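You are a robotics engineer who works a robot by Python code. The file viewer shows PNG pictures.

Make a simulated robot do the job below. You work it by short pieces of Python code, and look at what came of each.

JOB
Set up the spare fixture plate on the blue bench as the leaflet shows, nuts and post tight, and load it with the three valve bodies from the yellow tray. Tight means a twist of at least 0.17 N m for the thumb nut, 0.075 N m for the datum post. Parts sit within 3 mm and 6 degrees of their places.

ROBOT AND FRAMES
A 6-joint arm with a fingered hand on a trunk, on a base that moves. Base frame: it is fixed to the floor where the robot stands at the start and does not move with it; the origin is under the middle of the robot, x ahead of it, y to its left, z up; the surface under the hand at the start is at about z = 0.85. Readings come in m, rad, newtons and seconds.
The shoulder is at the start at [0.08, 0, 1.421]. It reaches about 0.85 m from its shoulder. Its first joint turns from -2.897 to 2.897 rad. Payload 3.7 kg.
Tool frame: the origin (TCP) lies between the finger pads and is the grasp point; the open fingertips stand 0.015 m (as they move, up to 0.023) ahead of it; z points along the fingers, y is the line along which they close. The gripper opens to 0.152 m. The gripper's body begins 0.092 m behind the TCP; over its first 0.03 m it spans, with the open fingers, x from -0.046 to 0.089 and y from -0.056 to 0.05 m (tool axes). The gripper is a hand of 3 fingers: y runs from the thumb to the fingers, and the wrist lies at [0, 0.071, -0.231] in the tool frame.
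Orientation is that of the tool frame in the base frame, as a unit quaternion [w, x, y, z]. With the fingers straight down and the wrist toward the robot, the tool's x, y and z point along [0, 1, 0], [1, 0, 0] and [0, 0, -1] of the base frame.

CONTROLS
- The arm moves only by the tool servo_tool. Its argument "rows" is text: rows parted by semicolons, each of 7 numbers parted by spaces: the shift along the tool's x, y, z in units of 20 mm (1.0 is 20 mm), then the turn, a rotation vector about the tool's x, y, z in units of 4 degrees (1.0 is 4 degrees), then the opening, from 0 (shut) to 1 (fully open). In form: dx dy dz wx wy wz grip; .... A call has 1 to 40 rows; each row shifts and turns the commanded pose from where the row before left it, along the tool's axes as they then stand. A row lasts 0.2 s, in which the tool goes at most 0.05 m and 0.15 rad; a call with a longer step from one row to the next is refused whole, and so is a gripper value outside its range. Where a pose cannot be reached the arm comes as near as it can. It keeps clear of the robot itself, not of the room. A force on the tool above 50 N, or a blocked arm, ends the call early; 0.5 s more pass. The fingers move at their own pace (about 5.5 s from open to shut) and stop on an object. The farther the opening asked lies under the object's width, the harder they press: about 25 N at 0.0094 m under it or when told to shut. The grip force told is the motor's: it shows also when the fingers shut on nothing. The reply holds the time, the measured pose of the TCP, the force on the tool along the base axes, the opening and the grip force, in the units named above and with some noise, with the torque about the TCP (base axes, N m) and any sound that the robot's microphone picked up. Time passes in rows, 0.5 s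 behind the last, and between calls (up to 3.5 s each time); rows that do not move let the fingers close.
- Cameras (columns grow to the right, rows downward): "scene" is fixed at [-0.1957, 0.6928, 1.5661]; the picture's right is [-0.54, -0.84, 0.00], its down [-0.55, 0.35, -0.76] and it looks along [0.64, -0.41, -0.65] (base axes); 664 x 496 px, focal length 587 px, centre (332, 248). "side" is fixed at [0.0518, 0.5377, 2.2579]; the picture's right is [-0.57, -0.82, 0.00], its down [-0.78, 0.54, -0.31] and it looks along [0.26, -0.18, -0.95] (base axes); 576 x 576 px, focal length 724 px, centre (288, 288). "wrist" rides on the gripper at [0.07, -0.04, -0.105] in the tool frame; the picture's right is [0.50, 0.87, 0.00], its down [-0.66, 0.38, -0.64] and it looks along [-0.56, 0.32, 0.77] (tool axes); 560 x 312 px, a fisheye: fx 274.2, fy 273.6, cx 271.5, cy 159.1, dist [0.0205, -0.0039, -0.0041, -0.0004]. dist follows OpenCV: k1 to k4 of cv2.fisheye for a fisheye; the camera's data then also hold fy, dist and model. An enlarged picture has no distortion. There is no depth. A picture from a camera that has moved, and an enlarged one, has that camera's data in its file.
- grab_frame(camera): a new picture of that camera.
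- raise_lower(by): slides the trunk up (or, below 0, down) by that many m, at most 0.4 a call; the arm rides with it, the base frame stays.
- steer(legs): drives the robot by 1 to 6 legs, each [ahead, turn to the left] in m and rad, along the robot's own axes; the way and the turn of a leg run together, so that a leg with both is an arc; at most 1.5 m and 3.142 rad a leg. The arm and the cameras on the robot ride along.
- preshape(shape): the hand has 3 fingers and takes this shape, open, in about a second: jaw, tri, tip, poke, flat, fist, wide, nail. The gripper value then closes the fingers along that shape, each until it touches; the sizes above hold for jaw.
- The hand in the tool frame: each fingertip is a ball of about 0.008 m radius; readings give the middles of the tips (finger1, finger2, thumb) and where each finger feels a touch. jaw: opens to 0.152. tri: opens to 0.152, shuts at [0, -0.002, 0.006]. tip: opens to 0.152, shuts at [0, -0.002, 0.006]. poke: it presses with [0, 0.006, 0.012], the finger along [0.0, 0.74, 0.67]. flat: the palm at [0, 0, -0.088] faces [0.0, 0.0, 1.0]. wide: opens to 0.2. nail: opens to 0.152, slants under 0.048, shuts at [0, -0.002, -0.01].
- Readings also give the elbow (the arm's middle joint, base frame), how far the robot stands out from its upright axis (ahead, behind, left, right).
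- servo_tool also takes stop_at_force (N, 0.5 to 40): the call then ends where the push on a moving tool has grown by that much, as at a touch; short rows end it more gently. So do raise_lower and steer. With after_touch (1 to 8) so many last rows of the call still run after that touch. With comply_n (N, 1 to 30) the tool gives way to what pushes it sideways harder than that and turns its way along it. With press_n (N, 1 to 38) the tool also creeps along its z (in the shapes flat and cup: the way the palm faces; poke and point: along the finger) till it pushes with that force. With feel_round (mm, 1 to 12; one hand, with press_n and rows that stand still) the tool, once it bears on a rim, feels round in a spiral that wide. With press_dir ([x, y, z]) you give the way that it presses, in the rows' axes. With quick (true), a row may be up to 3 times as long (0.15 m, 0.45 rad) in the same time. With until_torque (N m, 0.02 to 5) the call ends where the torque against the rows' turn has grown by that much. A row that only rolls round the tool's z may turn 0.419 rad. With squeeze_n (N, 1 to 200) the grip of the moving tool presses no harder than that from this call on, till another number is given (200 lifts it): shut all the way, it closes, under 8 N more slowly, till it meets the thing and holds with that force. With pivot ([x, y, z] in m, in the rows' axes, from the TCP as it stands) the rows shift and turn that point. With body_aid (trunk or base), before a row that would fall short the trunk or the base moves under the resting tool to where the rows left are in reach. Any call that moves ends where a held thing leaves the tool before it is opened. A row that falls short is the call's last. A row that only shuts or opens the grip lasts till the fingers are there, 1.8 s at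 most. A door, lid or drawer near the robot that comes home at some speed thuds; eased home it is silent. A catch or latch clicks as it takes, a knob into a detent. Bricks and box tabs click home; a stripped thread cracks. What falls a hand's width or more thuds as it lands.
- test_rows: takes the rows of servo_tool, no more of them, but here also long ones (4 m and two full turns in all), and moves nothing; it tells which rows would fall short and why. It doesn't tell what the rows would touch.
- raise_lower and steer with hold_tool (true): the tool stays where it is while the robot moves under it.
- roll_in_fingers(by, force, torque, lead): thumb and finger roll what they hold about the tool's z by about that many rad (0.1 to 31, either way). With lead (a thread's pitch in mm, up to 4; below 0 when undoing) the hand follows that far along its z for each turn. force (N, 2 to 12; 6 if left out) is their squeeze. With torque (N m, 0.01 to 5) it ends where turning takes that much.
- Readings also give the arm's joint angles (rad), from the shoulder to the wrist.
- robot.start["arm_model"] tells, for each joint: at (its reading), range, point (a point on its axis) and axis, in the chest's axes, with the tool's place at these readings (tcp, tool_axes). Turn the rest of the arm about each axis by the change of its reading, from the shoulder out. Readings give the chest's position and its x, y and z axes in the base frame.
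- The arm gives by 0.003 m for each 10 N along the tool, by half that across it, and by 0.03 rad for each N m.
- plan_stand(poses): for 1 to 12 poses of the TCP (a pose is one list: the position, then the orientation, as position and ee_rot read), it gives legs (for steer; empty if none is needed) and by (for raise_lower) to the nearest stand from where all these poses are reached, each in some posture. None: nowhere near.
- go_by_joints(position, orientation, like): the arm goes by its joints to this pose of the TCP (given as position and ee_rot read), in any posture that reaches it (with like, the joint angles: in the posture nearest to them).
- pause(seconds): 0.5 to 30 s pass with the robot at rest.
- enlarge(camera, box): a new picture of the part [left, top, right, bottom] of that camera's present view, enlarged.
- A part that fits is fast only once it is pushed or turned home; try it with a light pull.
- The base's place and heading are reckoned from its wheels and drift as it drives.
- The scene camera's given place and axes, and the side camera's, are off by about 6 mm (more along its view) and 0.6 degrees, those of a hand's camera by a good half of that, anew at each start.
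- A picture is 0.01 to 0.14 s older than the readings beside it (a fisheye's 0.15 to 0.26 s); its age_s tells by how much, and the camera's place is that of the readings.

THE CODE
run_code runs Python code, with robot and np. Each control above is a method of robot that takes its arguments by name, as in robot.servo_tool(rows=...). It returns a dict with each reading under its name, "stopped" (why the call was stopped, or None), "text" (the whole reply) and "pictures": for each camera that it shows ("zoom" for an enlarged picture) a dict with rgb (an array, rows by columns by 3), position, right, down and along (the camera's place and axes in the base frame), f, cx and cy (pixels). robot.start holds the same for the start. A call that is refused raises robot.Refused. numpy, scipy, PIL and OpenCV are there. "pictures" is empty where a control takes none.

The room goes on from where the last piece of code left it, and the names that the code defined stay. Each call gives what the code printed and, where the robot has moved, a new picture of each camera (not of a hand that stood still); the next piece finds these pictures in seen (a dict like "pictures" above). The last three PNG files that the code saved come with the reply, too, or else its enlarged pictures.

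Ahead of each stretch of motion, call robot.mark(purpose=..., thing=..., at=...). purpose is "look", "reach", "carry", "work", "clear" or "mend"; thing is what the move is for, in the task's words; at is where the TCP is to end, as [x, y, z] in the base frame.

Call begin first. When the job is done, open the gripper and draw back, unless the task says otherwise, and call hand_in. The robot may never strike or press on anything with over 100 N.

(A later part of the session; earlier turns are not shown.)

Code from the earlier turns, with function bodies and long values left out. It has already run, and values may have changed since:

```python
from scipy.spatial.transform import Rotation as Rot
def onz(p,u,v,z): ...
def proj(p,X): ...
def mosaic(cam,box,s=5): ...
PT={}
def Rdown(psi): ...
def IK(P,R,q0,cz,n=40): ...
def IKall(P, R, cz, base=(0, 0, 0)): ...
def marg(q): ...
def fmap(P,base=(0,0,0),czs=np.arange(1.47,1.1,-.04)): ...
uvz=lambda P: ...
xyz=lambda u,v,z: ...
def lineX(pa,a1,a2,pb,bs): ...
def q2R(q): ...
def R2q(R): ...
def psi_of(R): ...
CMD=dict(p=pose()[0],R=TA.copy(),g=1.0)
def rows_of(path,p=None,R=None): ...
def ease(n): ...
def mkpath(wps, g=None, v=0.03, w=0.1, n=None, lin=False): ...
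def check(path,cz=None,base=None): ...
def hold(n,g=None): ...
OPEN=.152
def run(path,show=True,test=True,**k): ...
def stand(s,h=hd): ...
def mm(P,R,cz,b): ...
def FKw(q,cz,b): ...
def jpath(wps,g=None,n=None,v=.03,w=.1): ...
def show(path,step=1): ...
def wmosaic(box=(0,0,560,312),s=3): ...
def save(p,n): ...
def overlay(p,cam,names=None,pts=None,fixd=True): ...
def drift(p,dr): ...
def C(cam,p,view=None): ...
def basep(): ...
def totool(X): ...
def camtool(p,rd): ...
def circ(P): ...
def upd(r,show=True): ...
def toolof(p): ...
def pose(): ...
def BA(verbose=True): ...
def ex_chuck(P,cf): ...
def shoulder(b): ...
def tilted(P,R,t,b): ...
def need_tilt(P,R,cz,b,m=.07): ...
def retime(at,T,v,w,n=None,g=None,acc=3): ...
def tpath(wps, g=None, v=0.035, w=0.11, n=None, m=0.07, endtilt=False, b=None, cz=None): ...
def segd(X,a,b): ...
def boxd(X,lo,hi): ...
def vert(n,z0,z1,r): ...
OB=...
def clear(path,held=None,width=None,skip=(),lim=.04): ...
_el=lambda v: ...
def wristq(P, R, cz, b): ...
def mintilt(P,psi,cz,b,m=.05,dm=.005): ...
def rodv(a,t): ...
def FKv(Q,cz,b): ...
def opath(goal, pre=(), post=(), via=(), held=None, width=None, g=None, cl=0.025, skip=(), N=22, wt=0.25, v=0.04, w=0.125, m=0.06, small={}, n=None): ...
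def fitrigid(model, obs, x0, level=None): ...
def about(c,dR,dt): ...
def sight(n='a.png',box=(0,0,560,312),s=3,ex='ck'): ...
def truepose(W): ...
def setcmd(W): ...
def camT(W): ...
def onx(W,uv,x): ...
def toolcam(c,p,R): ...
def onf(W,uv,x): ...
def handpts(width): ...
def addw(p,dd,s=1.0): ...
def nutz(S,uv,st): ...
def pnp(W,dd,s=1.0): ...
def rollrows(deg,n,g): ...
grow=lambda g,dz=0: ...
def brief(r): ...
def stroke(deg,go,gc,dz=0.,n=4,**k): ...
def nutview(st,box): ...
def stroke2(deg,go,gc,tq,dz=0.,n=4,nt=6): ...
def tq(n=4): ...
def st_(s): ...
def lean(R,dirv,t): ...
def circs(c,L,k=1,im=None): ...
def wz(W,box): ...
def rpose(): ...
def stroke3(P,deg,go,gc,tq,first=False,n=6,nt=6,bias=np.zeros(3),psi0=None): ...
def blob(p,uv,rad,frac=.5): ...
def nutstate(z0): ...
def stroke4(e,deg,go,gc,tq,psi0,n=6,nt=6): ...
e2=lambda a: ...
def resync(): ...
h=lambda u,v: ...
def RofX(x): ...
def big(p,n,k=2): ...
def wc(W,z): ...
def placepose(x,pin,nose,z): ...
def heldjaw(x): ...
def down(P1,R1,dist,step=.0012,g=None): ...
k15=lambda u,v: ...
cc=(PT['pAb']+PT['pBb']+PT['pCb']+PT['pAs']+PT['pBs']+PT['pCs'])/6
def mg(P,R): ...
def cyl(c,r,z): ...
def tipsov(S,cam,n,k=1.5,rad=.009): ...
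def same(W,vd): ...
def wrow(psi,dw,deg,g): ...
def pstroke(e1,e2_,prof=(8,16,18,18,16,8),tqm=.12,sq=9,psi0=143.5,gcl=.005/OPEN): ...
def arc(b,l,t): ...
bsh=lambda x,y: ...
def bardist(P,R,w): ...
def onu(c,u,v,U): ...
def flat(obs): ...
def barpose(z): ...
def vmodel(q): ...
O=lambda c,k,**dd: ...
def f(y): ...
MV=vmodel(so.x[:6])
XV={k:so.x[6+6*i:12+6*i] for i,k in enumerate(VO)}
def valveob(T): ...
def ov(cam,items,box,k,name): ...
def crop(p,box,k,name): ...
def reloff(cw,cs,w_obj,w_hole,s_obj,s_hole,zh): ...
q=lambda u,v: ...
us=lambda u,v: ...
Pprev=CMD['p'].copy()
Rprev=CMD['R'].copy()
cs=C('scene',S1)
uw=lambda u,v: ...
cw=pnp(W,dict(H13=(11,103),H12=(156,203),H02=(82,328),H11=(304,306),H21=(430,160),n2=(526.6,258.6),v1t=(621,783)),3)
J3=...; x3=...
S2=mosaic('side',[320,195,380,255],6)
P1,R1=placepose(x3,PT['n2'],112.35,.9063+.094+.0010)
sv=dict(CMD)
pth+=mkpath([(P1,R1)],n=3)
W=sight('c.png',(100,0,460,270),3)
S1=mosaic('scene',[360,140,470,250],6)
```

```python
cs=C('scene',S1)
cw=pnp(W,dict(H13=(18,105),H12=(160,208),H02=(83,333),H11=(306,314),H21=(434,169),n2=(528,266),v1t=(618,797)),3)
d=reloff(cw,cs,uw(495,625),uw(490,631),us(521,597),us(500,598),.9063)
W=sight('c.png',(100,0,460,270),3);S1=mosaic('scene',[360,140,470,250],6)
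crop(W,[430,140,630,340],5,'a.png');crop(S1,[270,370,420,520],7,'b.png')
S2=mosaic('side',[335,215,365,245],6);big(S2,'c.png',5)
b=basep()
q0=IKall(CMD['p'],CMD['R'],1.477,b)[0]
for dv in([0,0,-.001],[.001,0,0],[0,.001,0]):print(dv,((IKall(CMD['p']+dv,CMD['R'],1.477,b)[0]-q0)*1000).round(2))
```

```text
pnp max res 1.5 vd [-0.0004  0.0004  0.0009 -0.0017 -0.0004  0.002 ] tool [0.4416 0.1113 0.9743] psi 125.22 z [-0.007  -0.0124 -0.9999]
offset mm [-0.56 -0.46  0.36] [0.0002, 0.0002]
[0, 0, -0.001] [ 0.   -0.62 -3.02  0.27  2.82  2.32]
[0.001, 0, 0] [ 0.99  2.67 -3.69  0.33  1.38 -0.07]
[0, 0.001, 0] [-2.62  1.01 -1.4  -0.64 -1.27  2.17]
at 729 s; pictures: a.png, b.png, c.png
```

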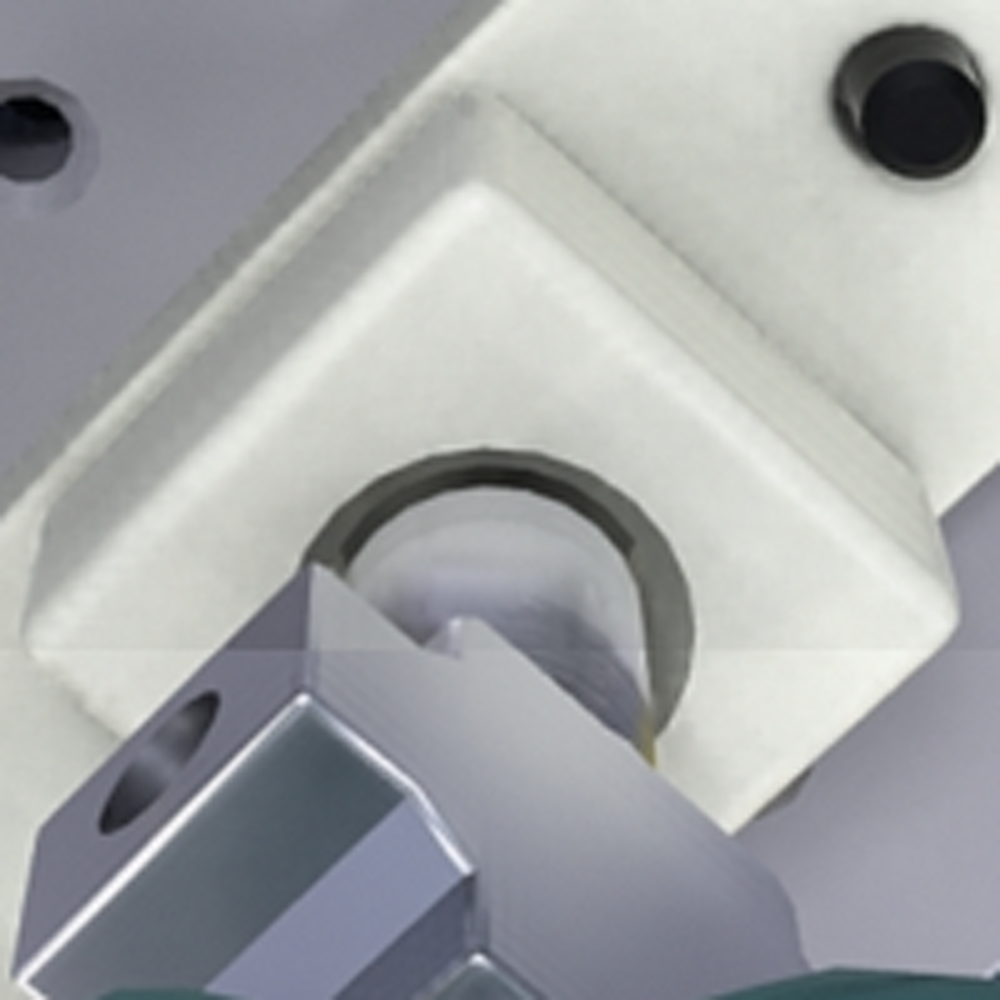

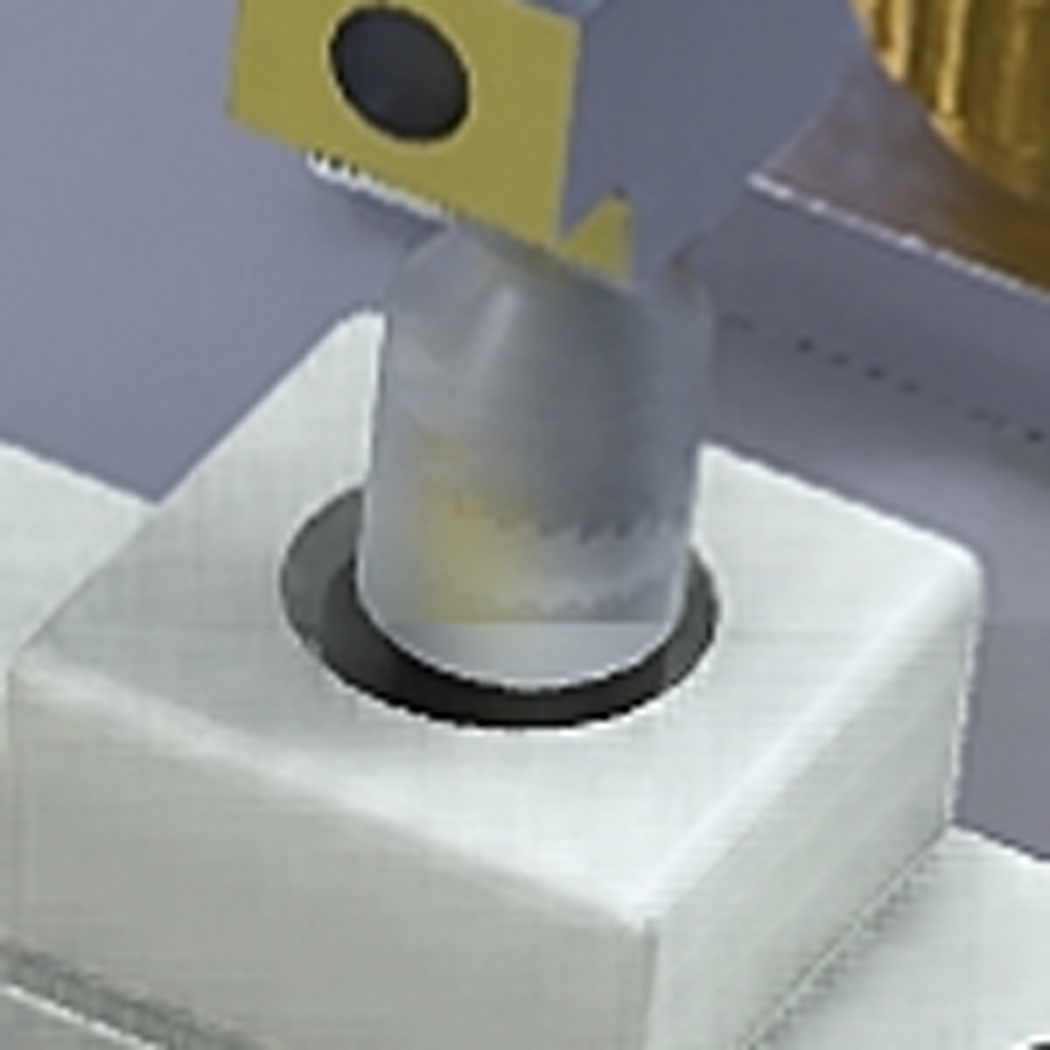

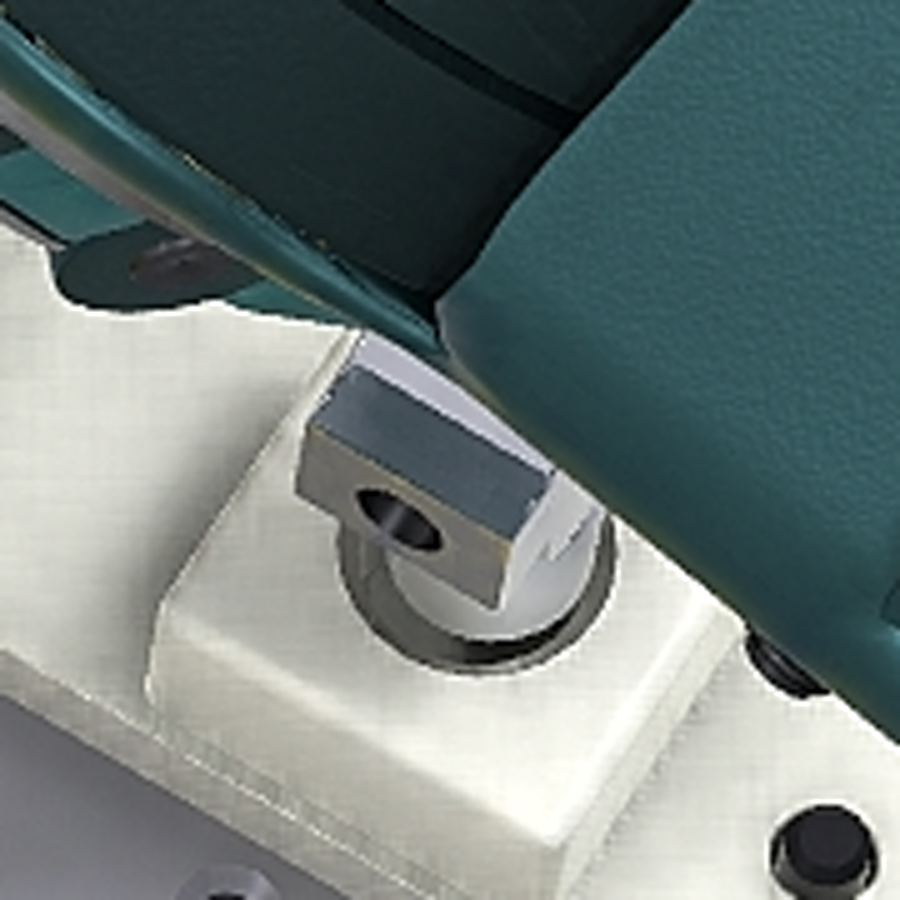

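```python
ik=lambda p,R:IKall(np.array(p,float),R,1.477,basep())[0]
def Rz_(z,psi):
    R=Rdown(psi);z=np.array(z,float);z/=np.linalg.norm(z);a=np.cross(R[:,2],z);return Rot.from_rotvec(a).as_matrix()@R
pA=np.array([.4409,.1112,.9824])
print('A-B cmd',((ik(Pprev,Rprev)-ik(pA,Rz_([.0057,.0038,-1],125.71)))*1000).round(1),'act',np.array([2,3,-31,9,10,35]))
pD=np.array([.4415,.1114,.974])
print('D-E cmd',((ik(P1,R1)-ik(pD,Rz_([.0025,.0161,-1],124.70)))*1000).round(1),'act',np.array([-16,10,-20,-26,-7,-9]))
print('B-D cmd',((ik(Pprev+[-.00064,-.00214,-.001],Rprev)-ik(Pprev,Rprev))*1000).round(1),'act',np.array([5,-3,4,2,6,-3]))
q0=ik(CMD['p'],CMD['R']);Pq,Rq=FKv(np.vstack([q0,q0+.001*np.eye(6)]),1.477,basep());Bq=Pq+Rq@np.array([0,0,.068])
print(((Bq[1:]-Bq[0])*1000).round(2))
```

```text
A-B cmd [  5.1   1.8 -26.8  10.   11.5  26.4] act [  2   3 -31   9  10  35]
D-E cmd [-21.6   9.5 -17.1 -34.5  -6.2  -5.7] act [-16  10 -20 -26  -7  -9]
B-D cmd [ 5.1 -4.4  2.2  1.5  4.7 -2.4] act [ 5 -3  4  2  6 -3]
[[ 0.06 -0.37 -0.  ]
 [ 0.53  0.2   0.37]
 [ 0.23  0.09  0.27]
 [-0.08  0.28 -0.07]
 [ 0.28  0.04  0.03]
 [ 0.11  0.08 -0.  ]]
at 729 s; pictures: none, as the robot has not moved
```

```python
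P1=CMD['p']+[.00055,.00055,0];R1=CMD['R'].copy()
zs=[0,0.0002,.0007,.0013,.002,.003]+list(np.arange(.0044,.0195,.0014))
pth=[(P1+[0,.05*z,-z],R1,0.) for z in zs]
robot.mark(purpose='carry',thing='second valve body',at=list(P1-[0,0,.016]))
r=run(pth,stop_at_force=2.5)
print(pose()[0],P1)
W=sight('c.png',(100,0,460,270),3);S1=mosaic('scene',[360,140,470,250],6);big(S1,'a.png',2)
```

```text
t: 733.2
position: [0.4381, 0.1181, 0.9584]
wrist_force: [-0.1, 0.0, 1.3]
torque: [-0.03, -0.01, 0.02]
grip_width: 0.0053
grip_force: 12.0
shape: tip
fingertips: [[0.0095, 0.0051, 0.0066], [-0.0077, 0.0046, 0.0052], [-0.0002, -0.009, 0.0051]]
touch: [[0.0039, 0.0033, 0.0052], [-0.0032, 0.0014, 0.0054], [-0.0008, -0.0044, 0.0044]]
joint angles: [0.239, 0.178, 0.0, 1.682, -0.686, -1.646, -1.953]
joints allow a turn about the tool's z of: [0.524, -0.873]
trunk travel left (down, up): [-0.837, 0.003]
stopped in row 17: the force on the tool changed by as much as was asked; the commanded pose now lies on the row's line, as far along as the tool got
pose err mm [-1.05  1.31  2.09] deg [-0.2   0.06  0.08]
STOPPED stopped in row 17: the force on the tool changed by as much as was asked; the commanded pose now lies on the row's line, as far along as the tool got
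[0.4411 0.114  0.958 ] [0.4421 0.1118 0.9743]
at 733 s; pictures: scene, wrist, side, c.png, a.png
```

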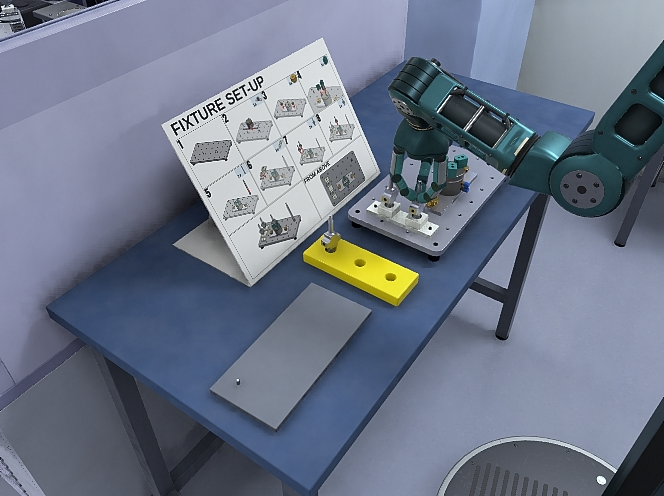

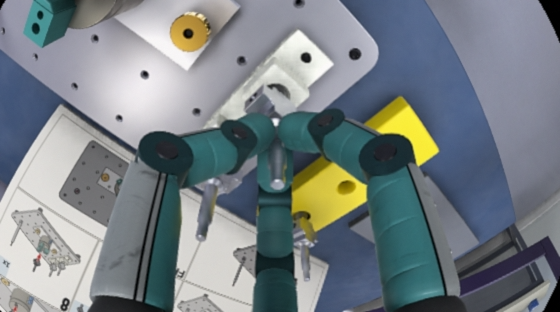

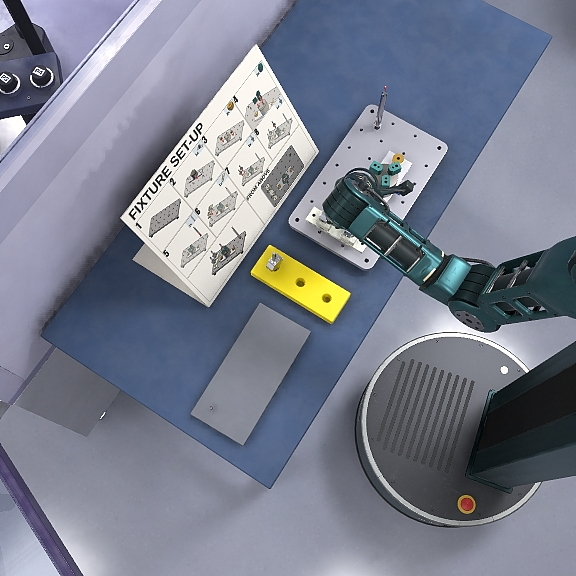

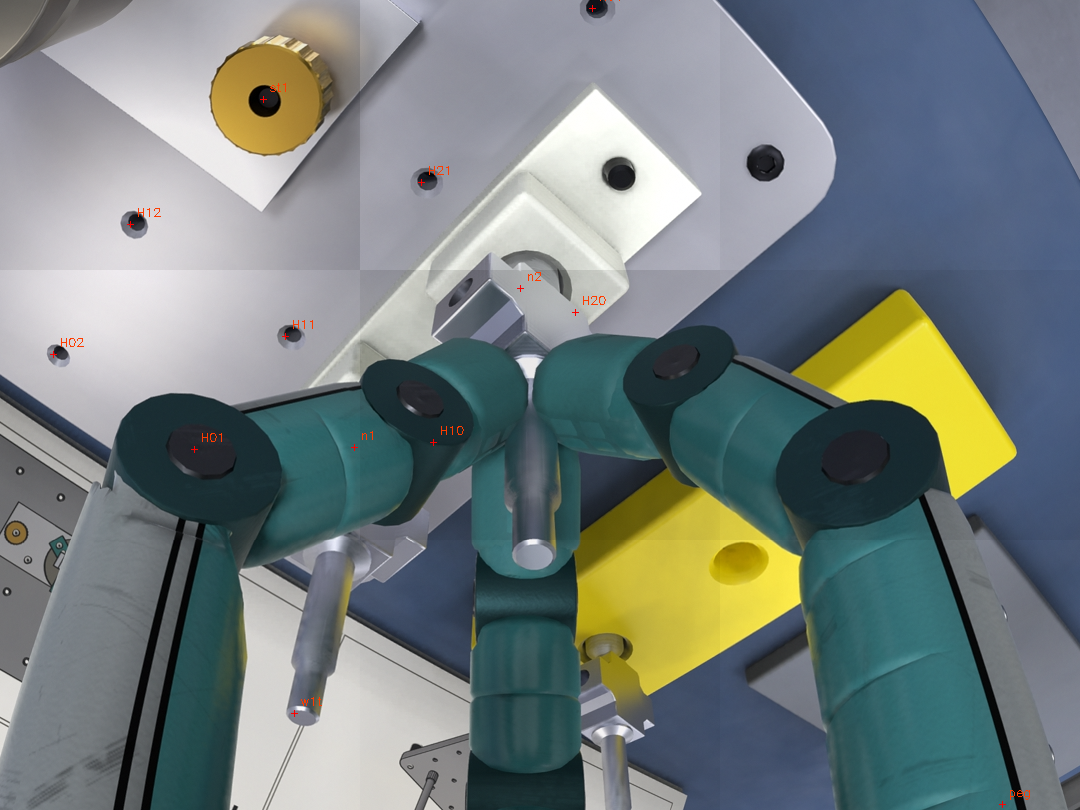

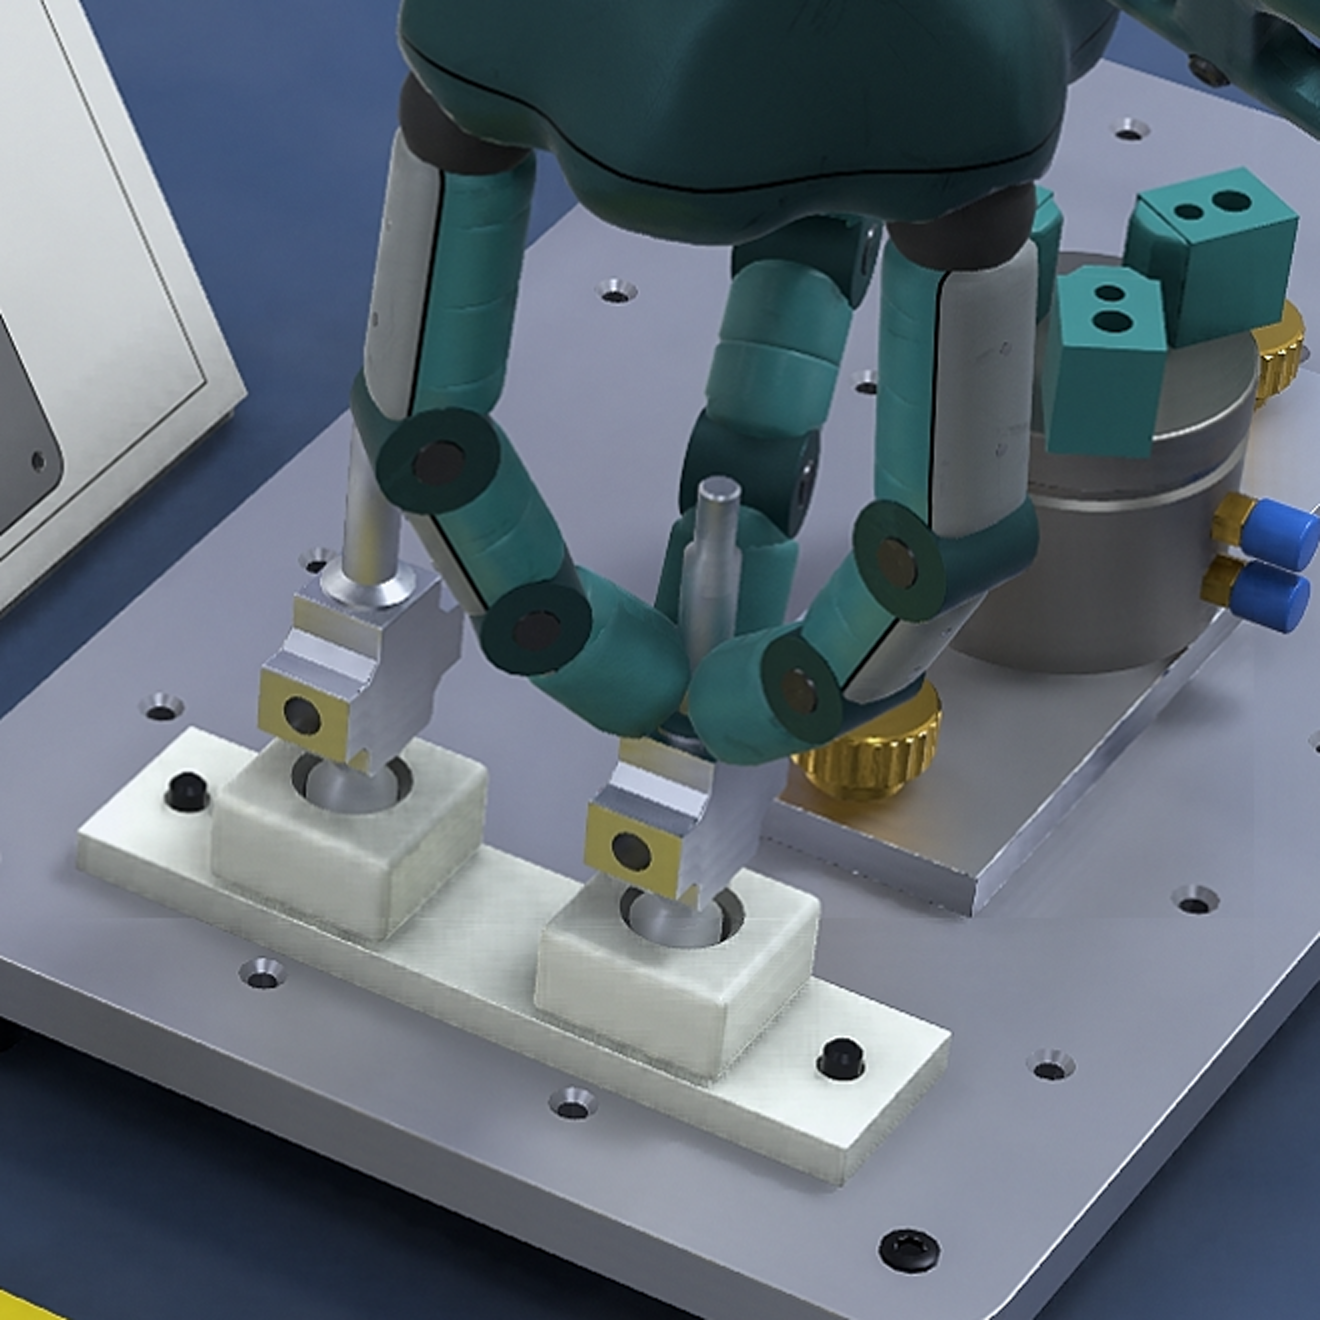

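```python
cs=C('scene',S1)
cw=pnp(W,dict(H12=(134,225),H02=(58,355),H11=(290,336),H21=(426,182),H31=(596,9),w1t=(303,715)),3)
x3,J3=fitrigid(MV,O(cw,1,tip=(534,555),om=(461,292),amp=(490,280),amm=(432,336),bmp=(491,252),tmp=(525,331))+O(cs,2,tip=(720,487),op=(631,851),apm=(588,802),app=(683,838),bpm=(583,866),bpp=(677,902)),x3)
print(J3['tip'],J3['bot'],PT['n2'])
OB['w2']=valveob(J3['tip']);PT['w2t']=J3['tip'].copy()
T1=XV['v1'][:3];print(cc)
for psi in(110,115,120,125,130,135):
    print(psi,[mm(np.r_[T1[:2],z],Rdown(psi),1.477,basep()) for z in(.925,.96,.975,1.0)],[mm(np.r_[cc[:2],z],Rdown(psi+10),1.477,basep()) for z in(1.005,1.03,1.05,1.07)],mm(xyz(.50,-.064,1.065),Rdown(psi+5),1.477,basep()) if 1 else '')
```

```text
pnp max res 1.4 vd [-0.0009 -0.0001 -0.0001 -0.0007 -0.0017  0.0018] tool [0.442  0.1136 0.9581] psi 125.16 z [-0.0075 -0.0153 -0.9999]
fit res [ 0.  -0.4  0.8  1.1 -0.6 -0.9 -0.  -0.1  0.2 -0.3 -0.2  0.7 -0.6  0.6
  0.8  0.2  0.7  0.1 -0.6 -0.   0.5 -0.6 -0.7 -0.7] tilt [-0.69  0.32] yaw 112.41
[0.441  0.1144 0.9843] [0.4405 0.1133 0.8903] [0.4407 0.1124 0.9063]
[ 0.4943 -0.0092  0.9442]
110 [' 0.34', ' 0.22', ' 0.17', ' 0.10'] [' 0.41', ' 0.34', ' 0.29', ' 0.23']  0.05
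115 [' 0.37', ' 0.25', ' 0.21', ' 0.14'] [' 0.45', ' 0.38', ' 0.32', ' 0.26']  0.09
120 [' 0.41', ' 0.29', ' 0.25', ' 0.18'] [' 0.49', ' 0.42', ' 0.36', ' 0.30']  0.13
125 [' 0.45', ' 0.33', ' 0.29', ' 0.22'] [' 0.53', ' 0.45', ' 0.39', ' 0.33']  0.17
130 [' 0.49', ' 0.38', ' 0.33', ' 0.27'] [' 0.46', ' 0.43', ' 0.40', ' 0.36']  0.21
135 [' 0.53', ' 0.42', ' 0.38', ' 0.31'] [' 0.38', ' 0.35', ' 0.32', ' 0.30']  0.25
at 733 s; pictures: none, as the robot has not moved
```

```python
p0,R0=CMD['p'].copy(),CMD['R'].copy();go=.026/OPEN
rel=[(p0+[0,0,z],R0,go) for z in(.0003,.001,.0025,.005)]
Rg=Rdown(115);Pg=np.r_[T1[:2],.929]-Rg@[.0008,.0012,0]
sv=dict(CMD);CMD['p']=rel[-1][0]
pth=opath((Pg+[0,0,.044],Rg),pre=[(p0+[0,0,.025],R0),(p0+[0,0,.047],R0)],post=[(Pg+[0,0,.025],Rg),(Pg,Rg)],g=go,width=.026,v=.03,small={'w1':.014,'w2':.012,'v1':.012})
CMD.update(sv);show(pth);clear(rel+pth,width=.026);clear(pth[1:-2],width=.026)
```

```text
[ 0.452 -0.063  0.969] psi 125 tilt 1 0.33
[ 0.452 -0.063  0.983] psi 125 tilt 1 0.29
[ 0.453 -0.061  1.005] psi 125 tilt 1 0.23
[ 0.472 -0.042  1.   ] psi 125 tilt 0 0.23
[ 0.487 -0.02   0.992] psi 123 tilt 0 0.22
[ 0.506 -0.002  0.983] psi 121 tilt 0 0.23
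[0.522 0.02  0.979] psi 119 tilt 0 0.22
[0.536 0.043 0.976] psi 117 tilt 0 0.21
[0.548 0.068 0.973] psi 115 tilt 0 0.22
[0.548 0.068 0.949] psi 115 tilt 0 0.29
[0.548 0.068 0.935] psi 115 tilt 0 0.34
[0.548 0.068 0.929] psi 115 tilt 0 0.36
clearance {'bar': (0.037, 1, 12), 'w1': (0.014, 8, 24), 'w2': (-0.001, 0, 24), 'v1': (0.004, 15, 24)}
clearance {'w1': (0.014, 3, 24), 'w2': (0.007, 1, 0), 'v1': (0.007, 8, 0)}
at 733 s; pictures: none, as the robot has not moved
```

```python
rel=[(p0+[0,0,z],R0,go) for z in(.0006,.0016,.003,.005)]
robot.mark(purpose='clear',thing='second valve body',at=list(rel[-1][0]))
r=run(rel,False)
print(r['grip_width']);assert r['grip_width']>.02
robot.mark(purpose='reach',thing='third valve body',at=list(Pg))
r=run(pth+[pth[-1]]*1)
W=sight('c.png',(0,0,360,200),3);S1=mosaic('scene',[290,170,440,280],6);big(S1,'a.png',2);S2=mosaic('side',[305,145,415,255],6);big(S2,'b.png',2)
```

```text
pose err mm [ 0.53  0.31 -0.26] deg [ 0.08 -0.1   0.17]
0.0258
t: 738.1
position: [0.4774, 0.2788, 0.929]
wrist_force: [0.6, 0.6, 0.3]
torque: [0.02, 0.02, 0.03]
grip_width: 0.0259
grip_force: 0.0
shape: tip
fingertips: [[0.0169, 0.0102, 0.0057], [-0.0184, 0.0102, 0.0062], [0.0002, -0.0203, 0.0062]]
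joint angles: [-0.044, 0.592, 0.0, 0.908, -0.686, -1.651, -1.361]
joints allow a turn about the tool's z of: [0.698, -1.396]
trunk travel left (down, up): [-0.837, 0.003]
pose err mm [-0.24  1.49  0.26] deg [-0.14 -0.27  0.3 ]
at 738 s; pictures: scene, wrist, side, c.png, a.png, b.png
```

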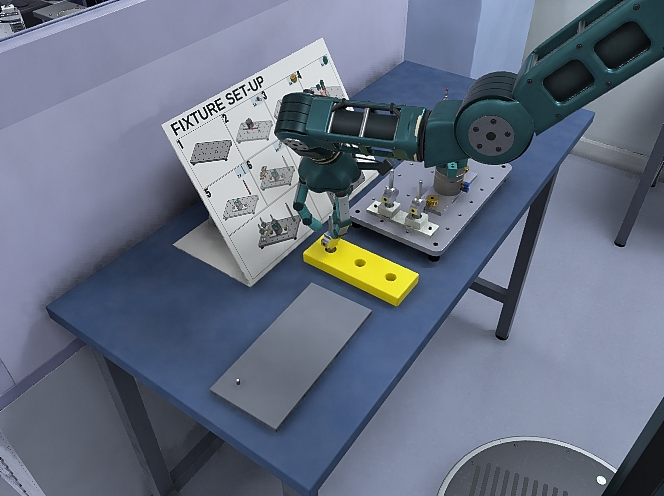

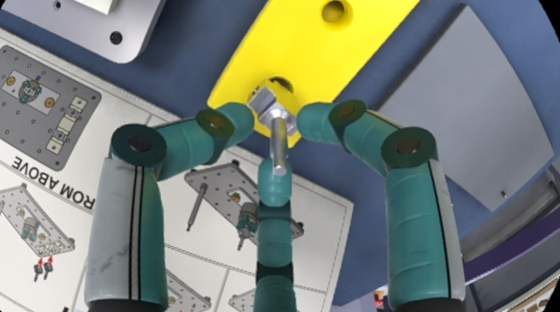

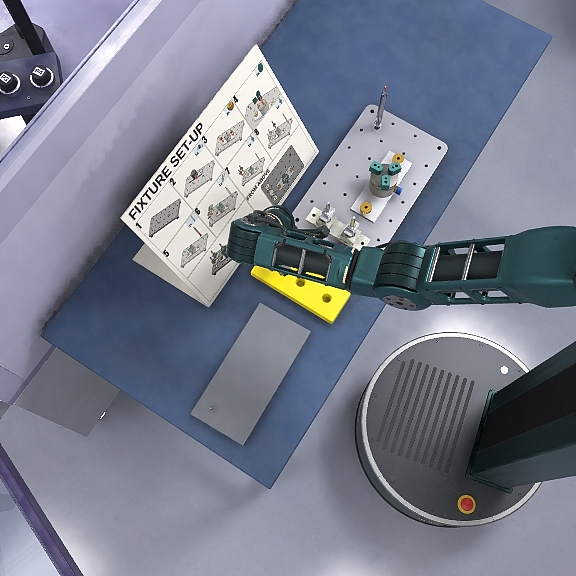

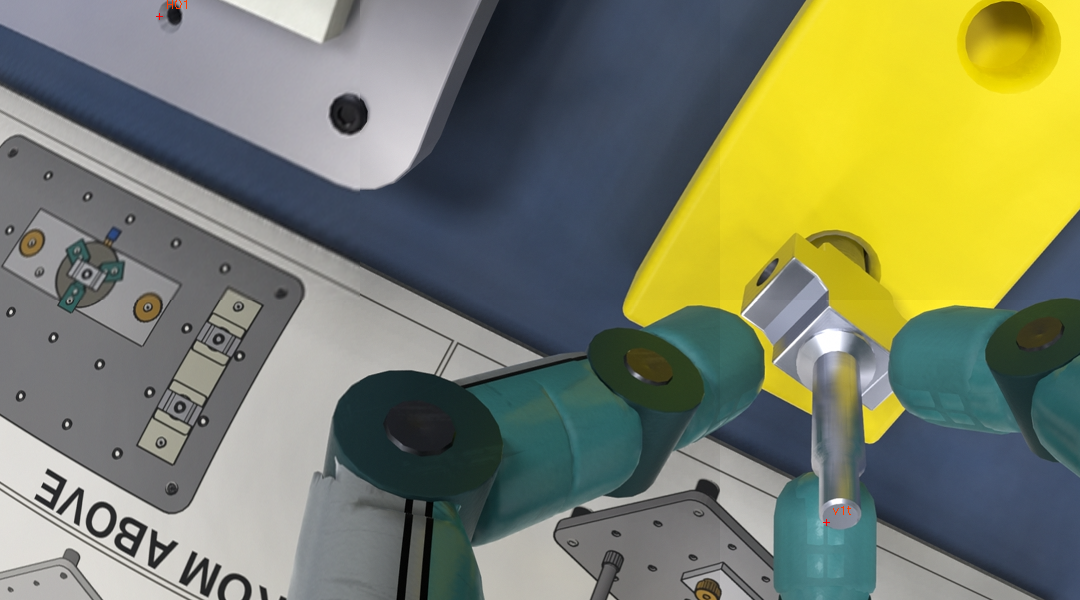

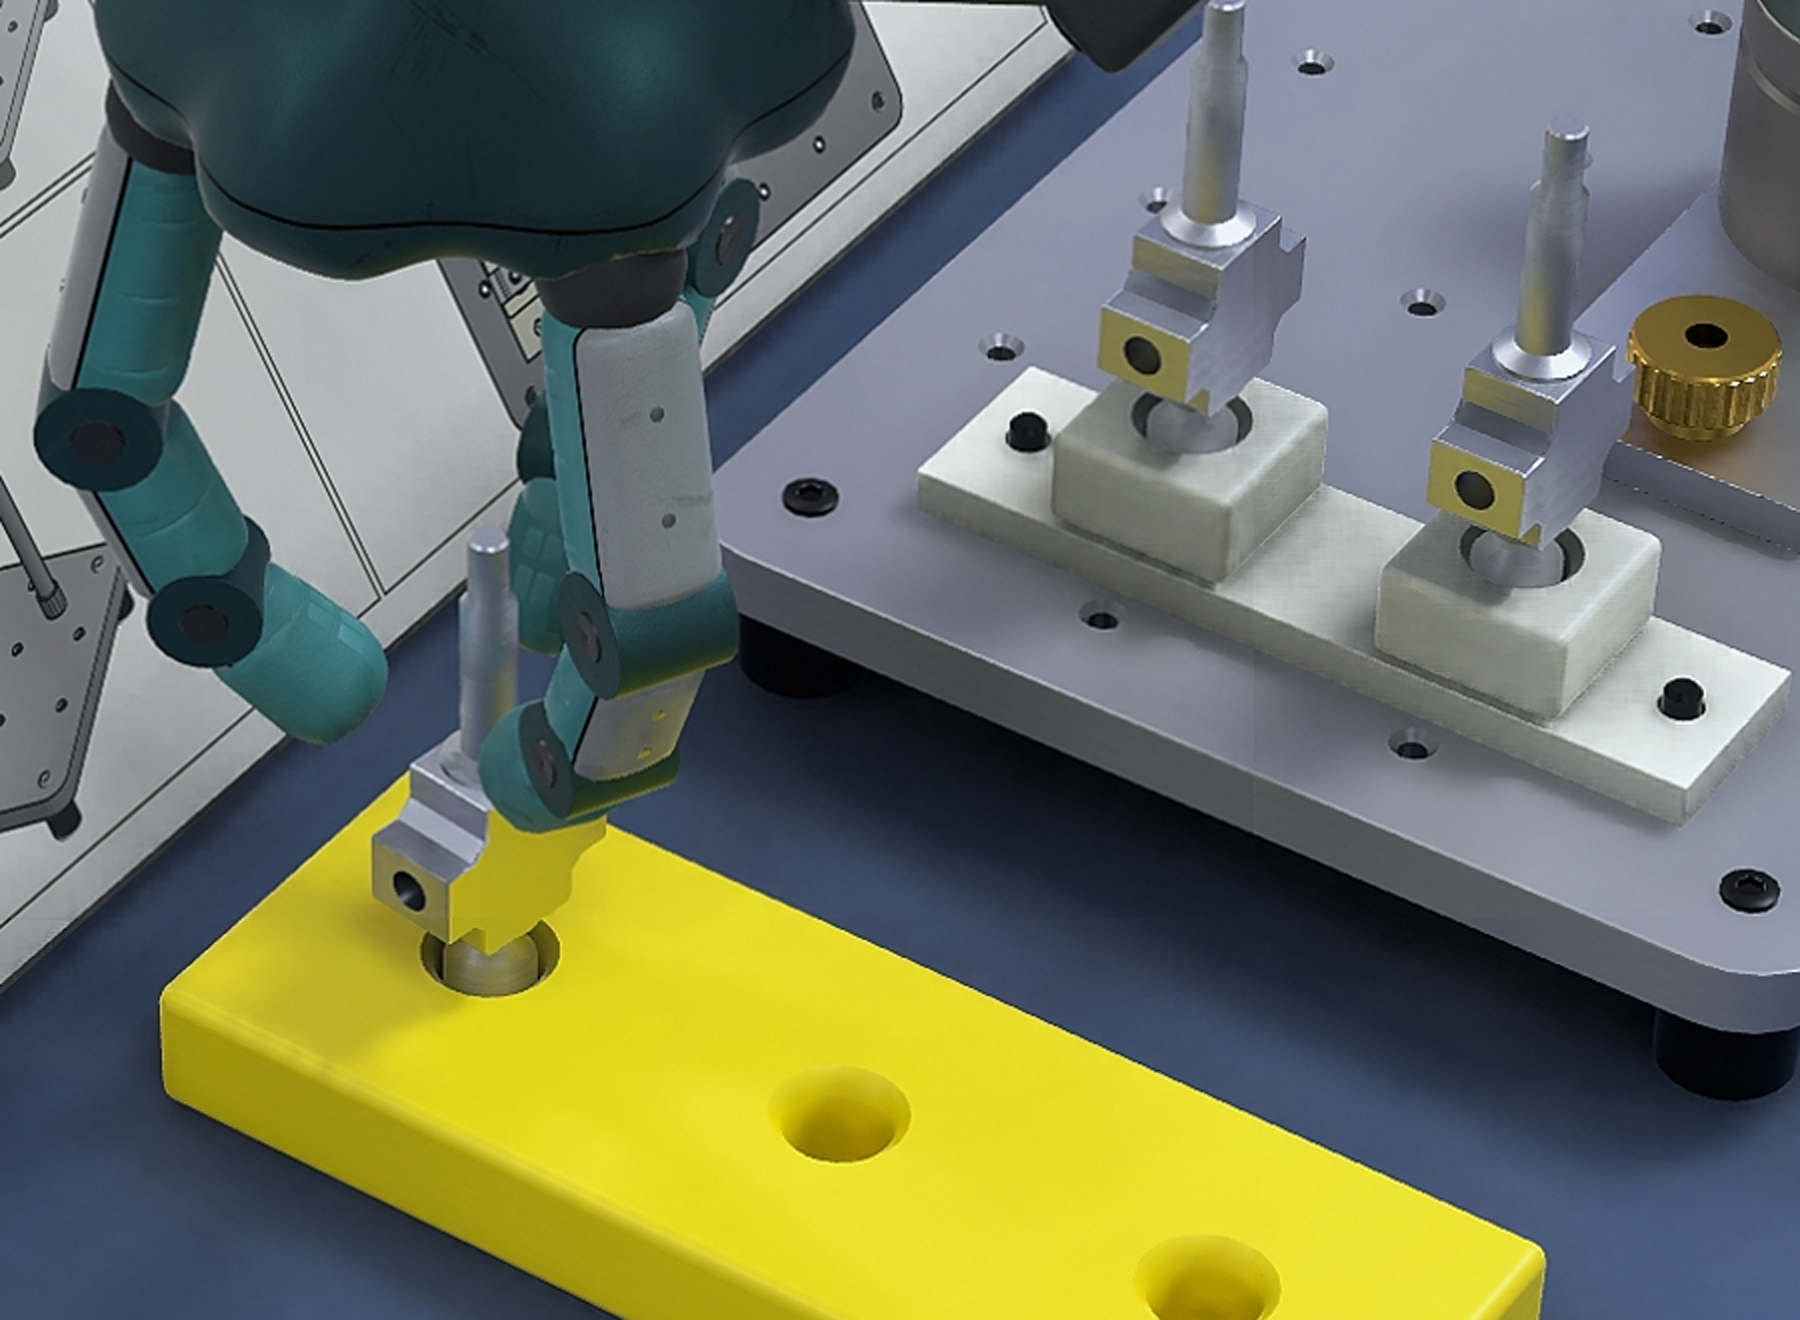

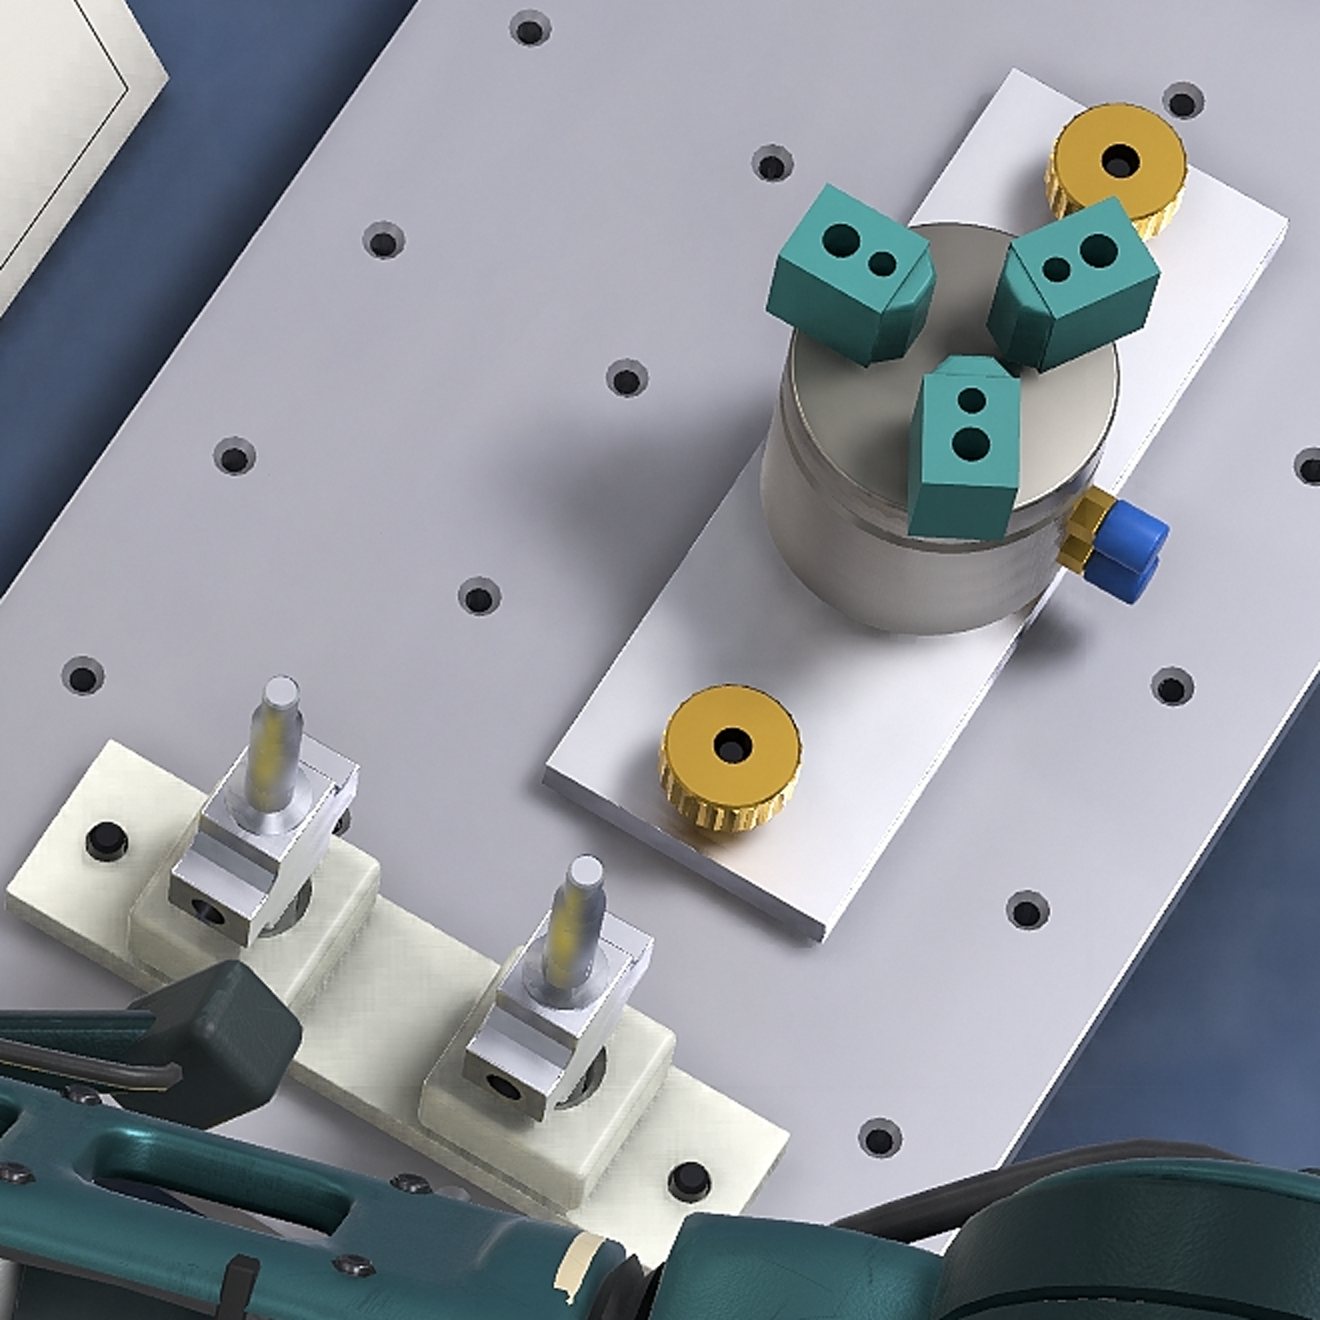

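```python
cs=C('scene',S1);cd=C('side',S2)
JH=dict(Ja=(882,264),Jb=(1057,269),Jc=(972,400),JA=(841,241),JB=(1099,250),JC=(971,444))
for n,uv in JH.items():PT[n]=onz(cd,uv[0]/2,uv[1]/2,.9554)
c1=np.mean([PT[n] for n in JH],0);print(c1,cc,[np.linalg.norm(PT[n]-c1).round(4) for n in JH])
print('nose bottom',np.linalg.norm((onz(cd,914/2,341/2,.9353)-c1)[:2]),np.linalg.norm((onz(cd,995/2,343/2,.9353)-c1)[:2]))
PT['ksc']=onz(cs,810/2,495/2,.8845)
for n in MV: PT['k1'+n]=XV['v1'][:3]+RofX(XV['v1'])@MV[n]
dd=dict(H01=(170,16),k1tip=(841,514),k1om=(768,272),k1amp=(795,257),k1amm=(742,315),k1bmp=(796,233),k1tmp=(830,306),k1tmm=(773,361),k1apm=(872,409))
cw=pnp(W,dd,3);W2=W
print({n:(proj(cw,PT[n])-uv).round(1) for n,uv in dd.items()},proj(cw,PT['ksc']))
print('tip in tool',CMD['R'].T@(PT['k1tip']-CMD['p']),'grip point in tool',CMD['R'].T@(PT['k1tip']-[0,0,.028]-CMD['p']))
```

```text
[ 0.4944 -0.0095  0.9554] [ 0.4943 -0.0092  0.9442] [np.float64(0.0168), np.float64(0.0167), np.float64(0.0164), np.float64(0.0247), np.float64(0.0247), np.float64(0.0245)]
nose bottom 0.008283021334344137 0.008229181968642944
pnp max res 1.8 vd [-0.0015  0.0009 -0.001  -0.0014 -0.0038  0.0026] tool [0.4828 0.2718 0.9307] psi 115.04 z [ 0.0066 -0.002  -1.    ]
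{'H01': array([-0.2, -1.7]), 'k1tip': array([-0.8,  0.3]), 'k1om': array([0.8, 0.3]), 'k1amp': array([-0.7, -0. ]), 'k1amm': array([-1.1, -0.9]), 'k1bmp': array([ 0.1, -1. ]), 'k1tmp': array([-0.6, -0.1]), 'k1tmm': array([-0.1,  1.7]), 'k1apm': array([1.2, 1.8])} [350.0261 113.6283]
tip in tool [ 0.0023  0.0013 -0.0195] grip point in tool [0.0025 0.0014 0.0085]
at 738 s; pictures: none, as the robot has not moved
```

```python
Rg=Rdown(115.0);Pc=PT['k1tip']-[0,0,.028]-Rg@[.0007,.0009,.0072];Pn=CMD['p'].copy()
print(Pc-Pn)
robot.mark(purpose='reach',thing='third valve body',at=list(Pc))
r=run([(Pc,Rg,.02/OPEN)]+[(Pc,Rg,0.)]*4,squeeze_n=12)
W=sight('c.png',(0,0,360,200),3);S1=mosaic('scene',[290,170,400,280],6);big(S1,'a.png',2)
```

```text
[-0.0017 -0.0003 -0.0013]
t: 740.2
position: [0.476, 0.278, 0.9282]
wrist_force: [-0.1, -0.4, 0.7]
mean force: [-0.04, -0.34, 0.35]
torque: [0.01, -0.02, 0.01]
grip_width: 0.0061
grip_force: 12.2
shape: tip
fingertips: [[0.007, 0.0041, 0.0063], [-0.0085, 0.0053, 0.0049], [-0.0002, -0.0099, 0.0044]]
touch: [[0.0014, 0.0013, 0.0062], [-0.0038, 0.0029, 0.0049], [-0.0003, -0.0047, 0.0047]]
joint angles: [-0.04, 0.585, 0.0, 0.918, -0.679, -1.653, -1.367]
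joints allow a turn about the tool's z of: [0.524, -1.396]
trunk travel left (down, up): [-0.837, 0.003]
pose err mm [-1.56  0.05 -1.9 ] deg [0.19 0.14 0.29]
at 740 s; pictures: scene, wrist, side, c.png, a.png
```

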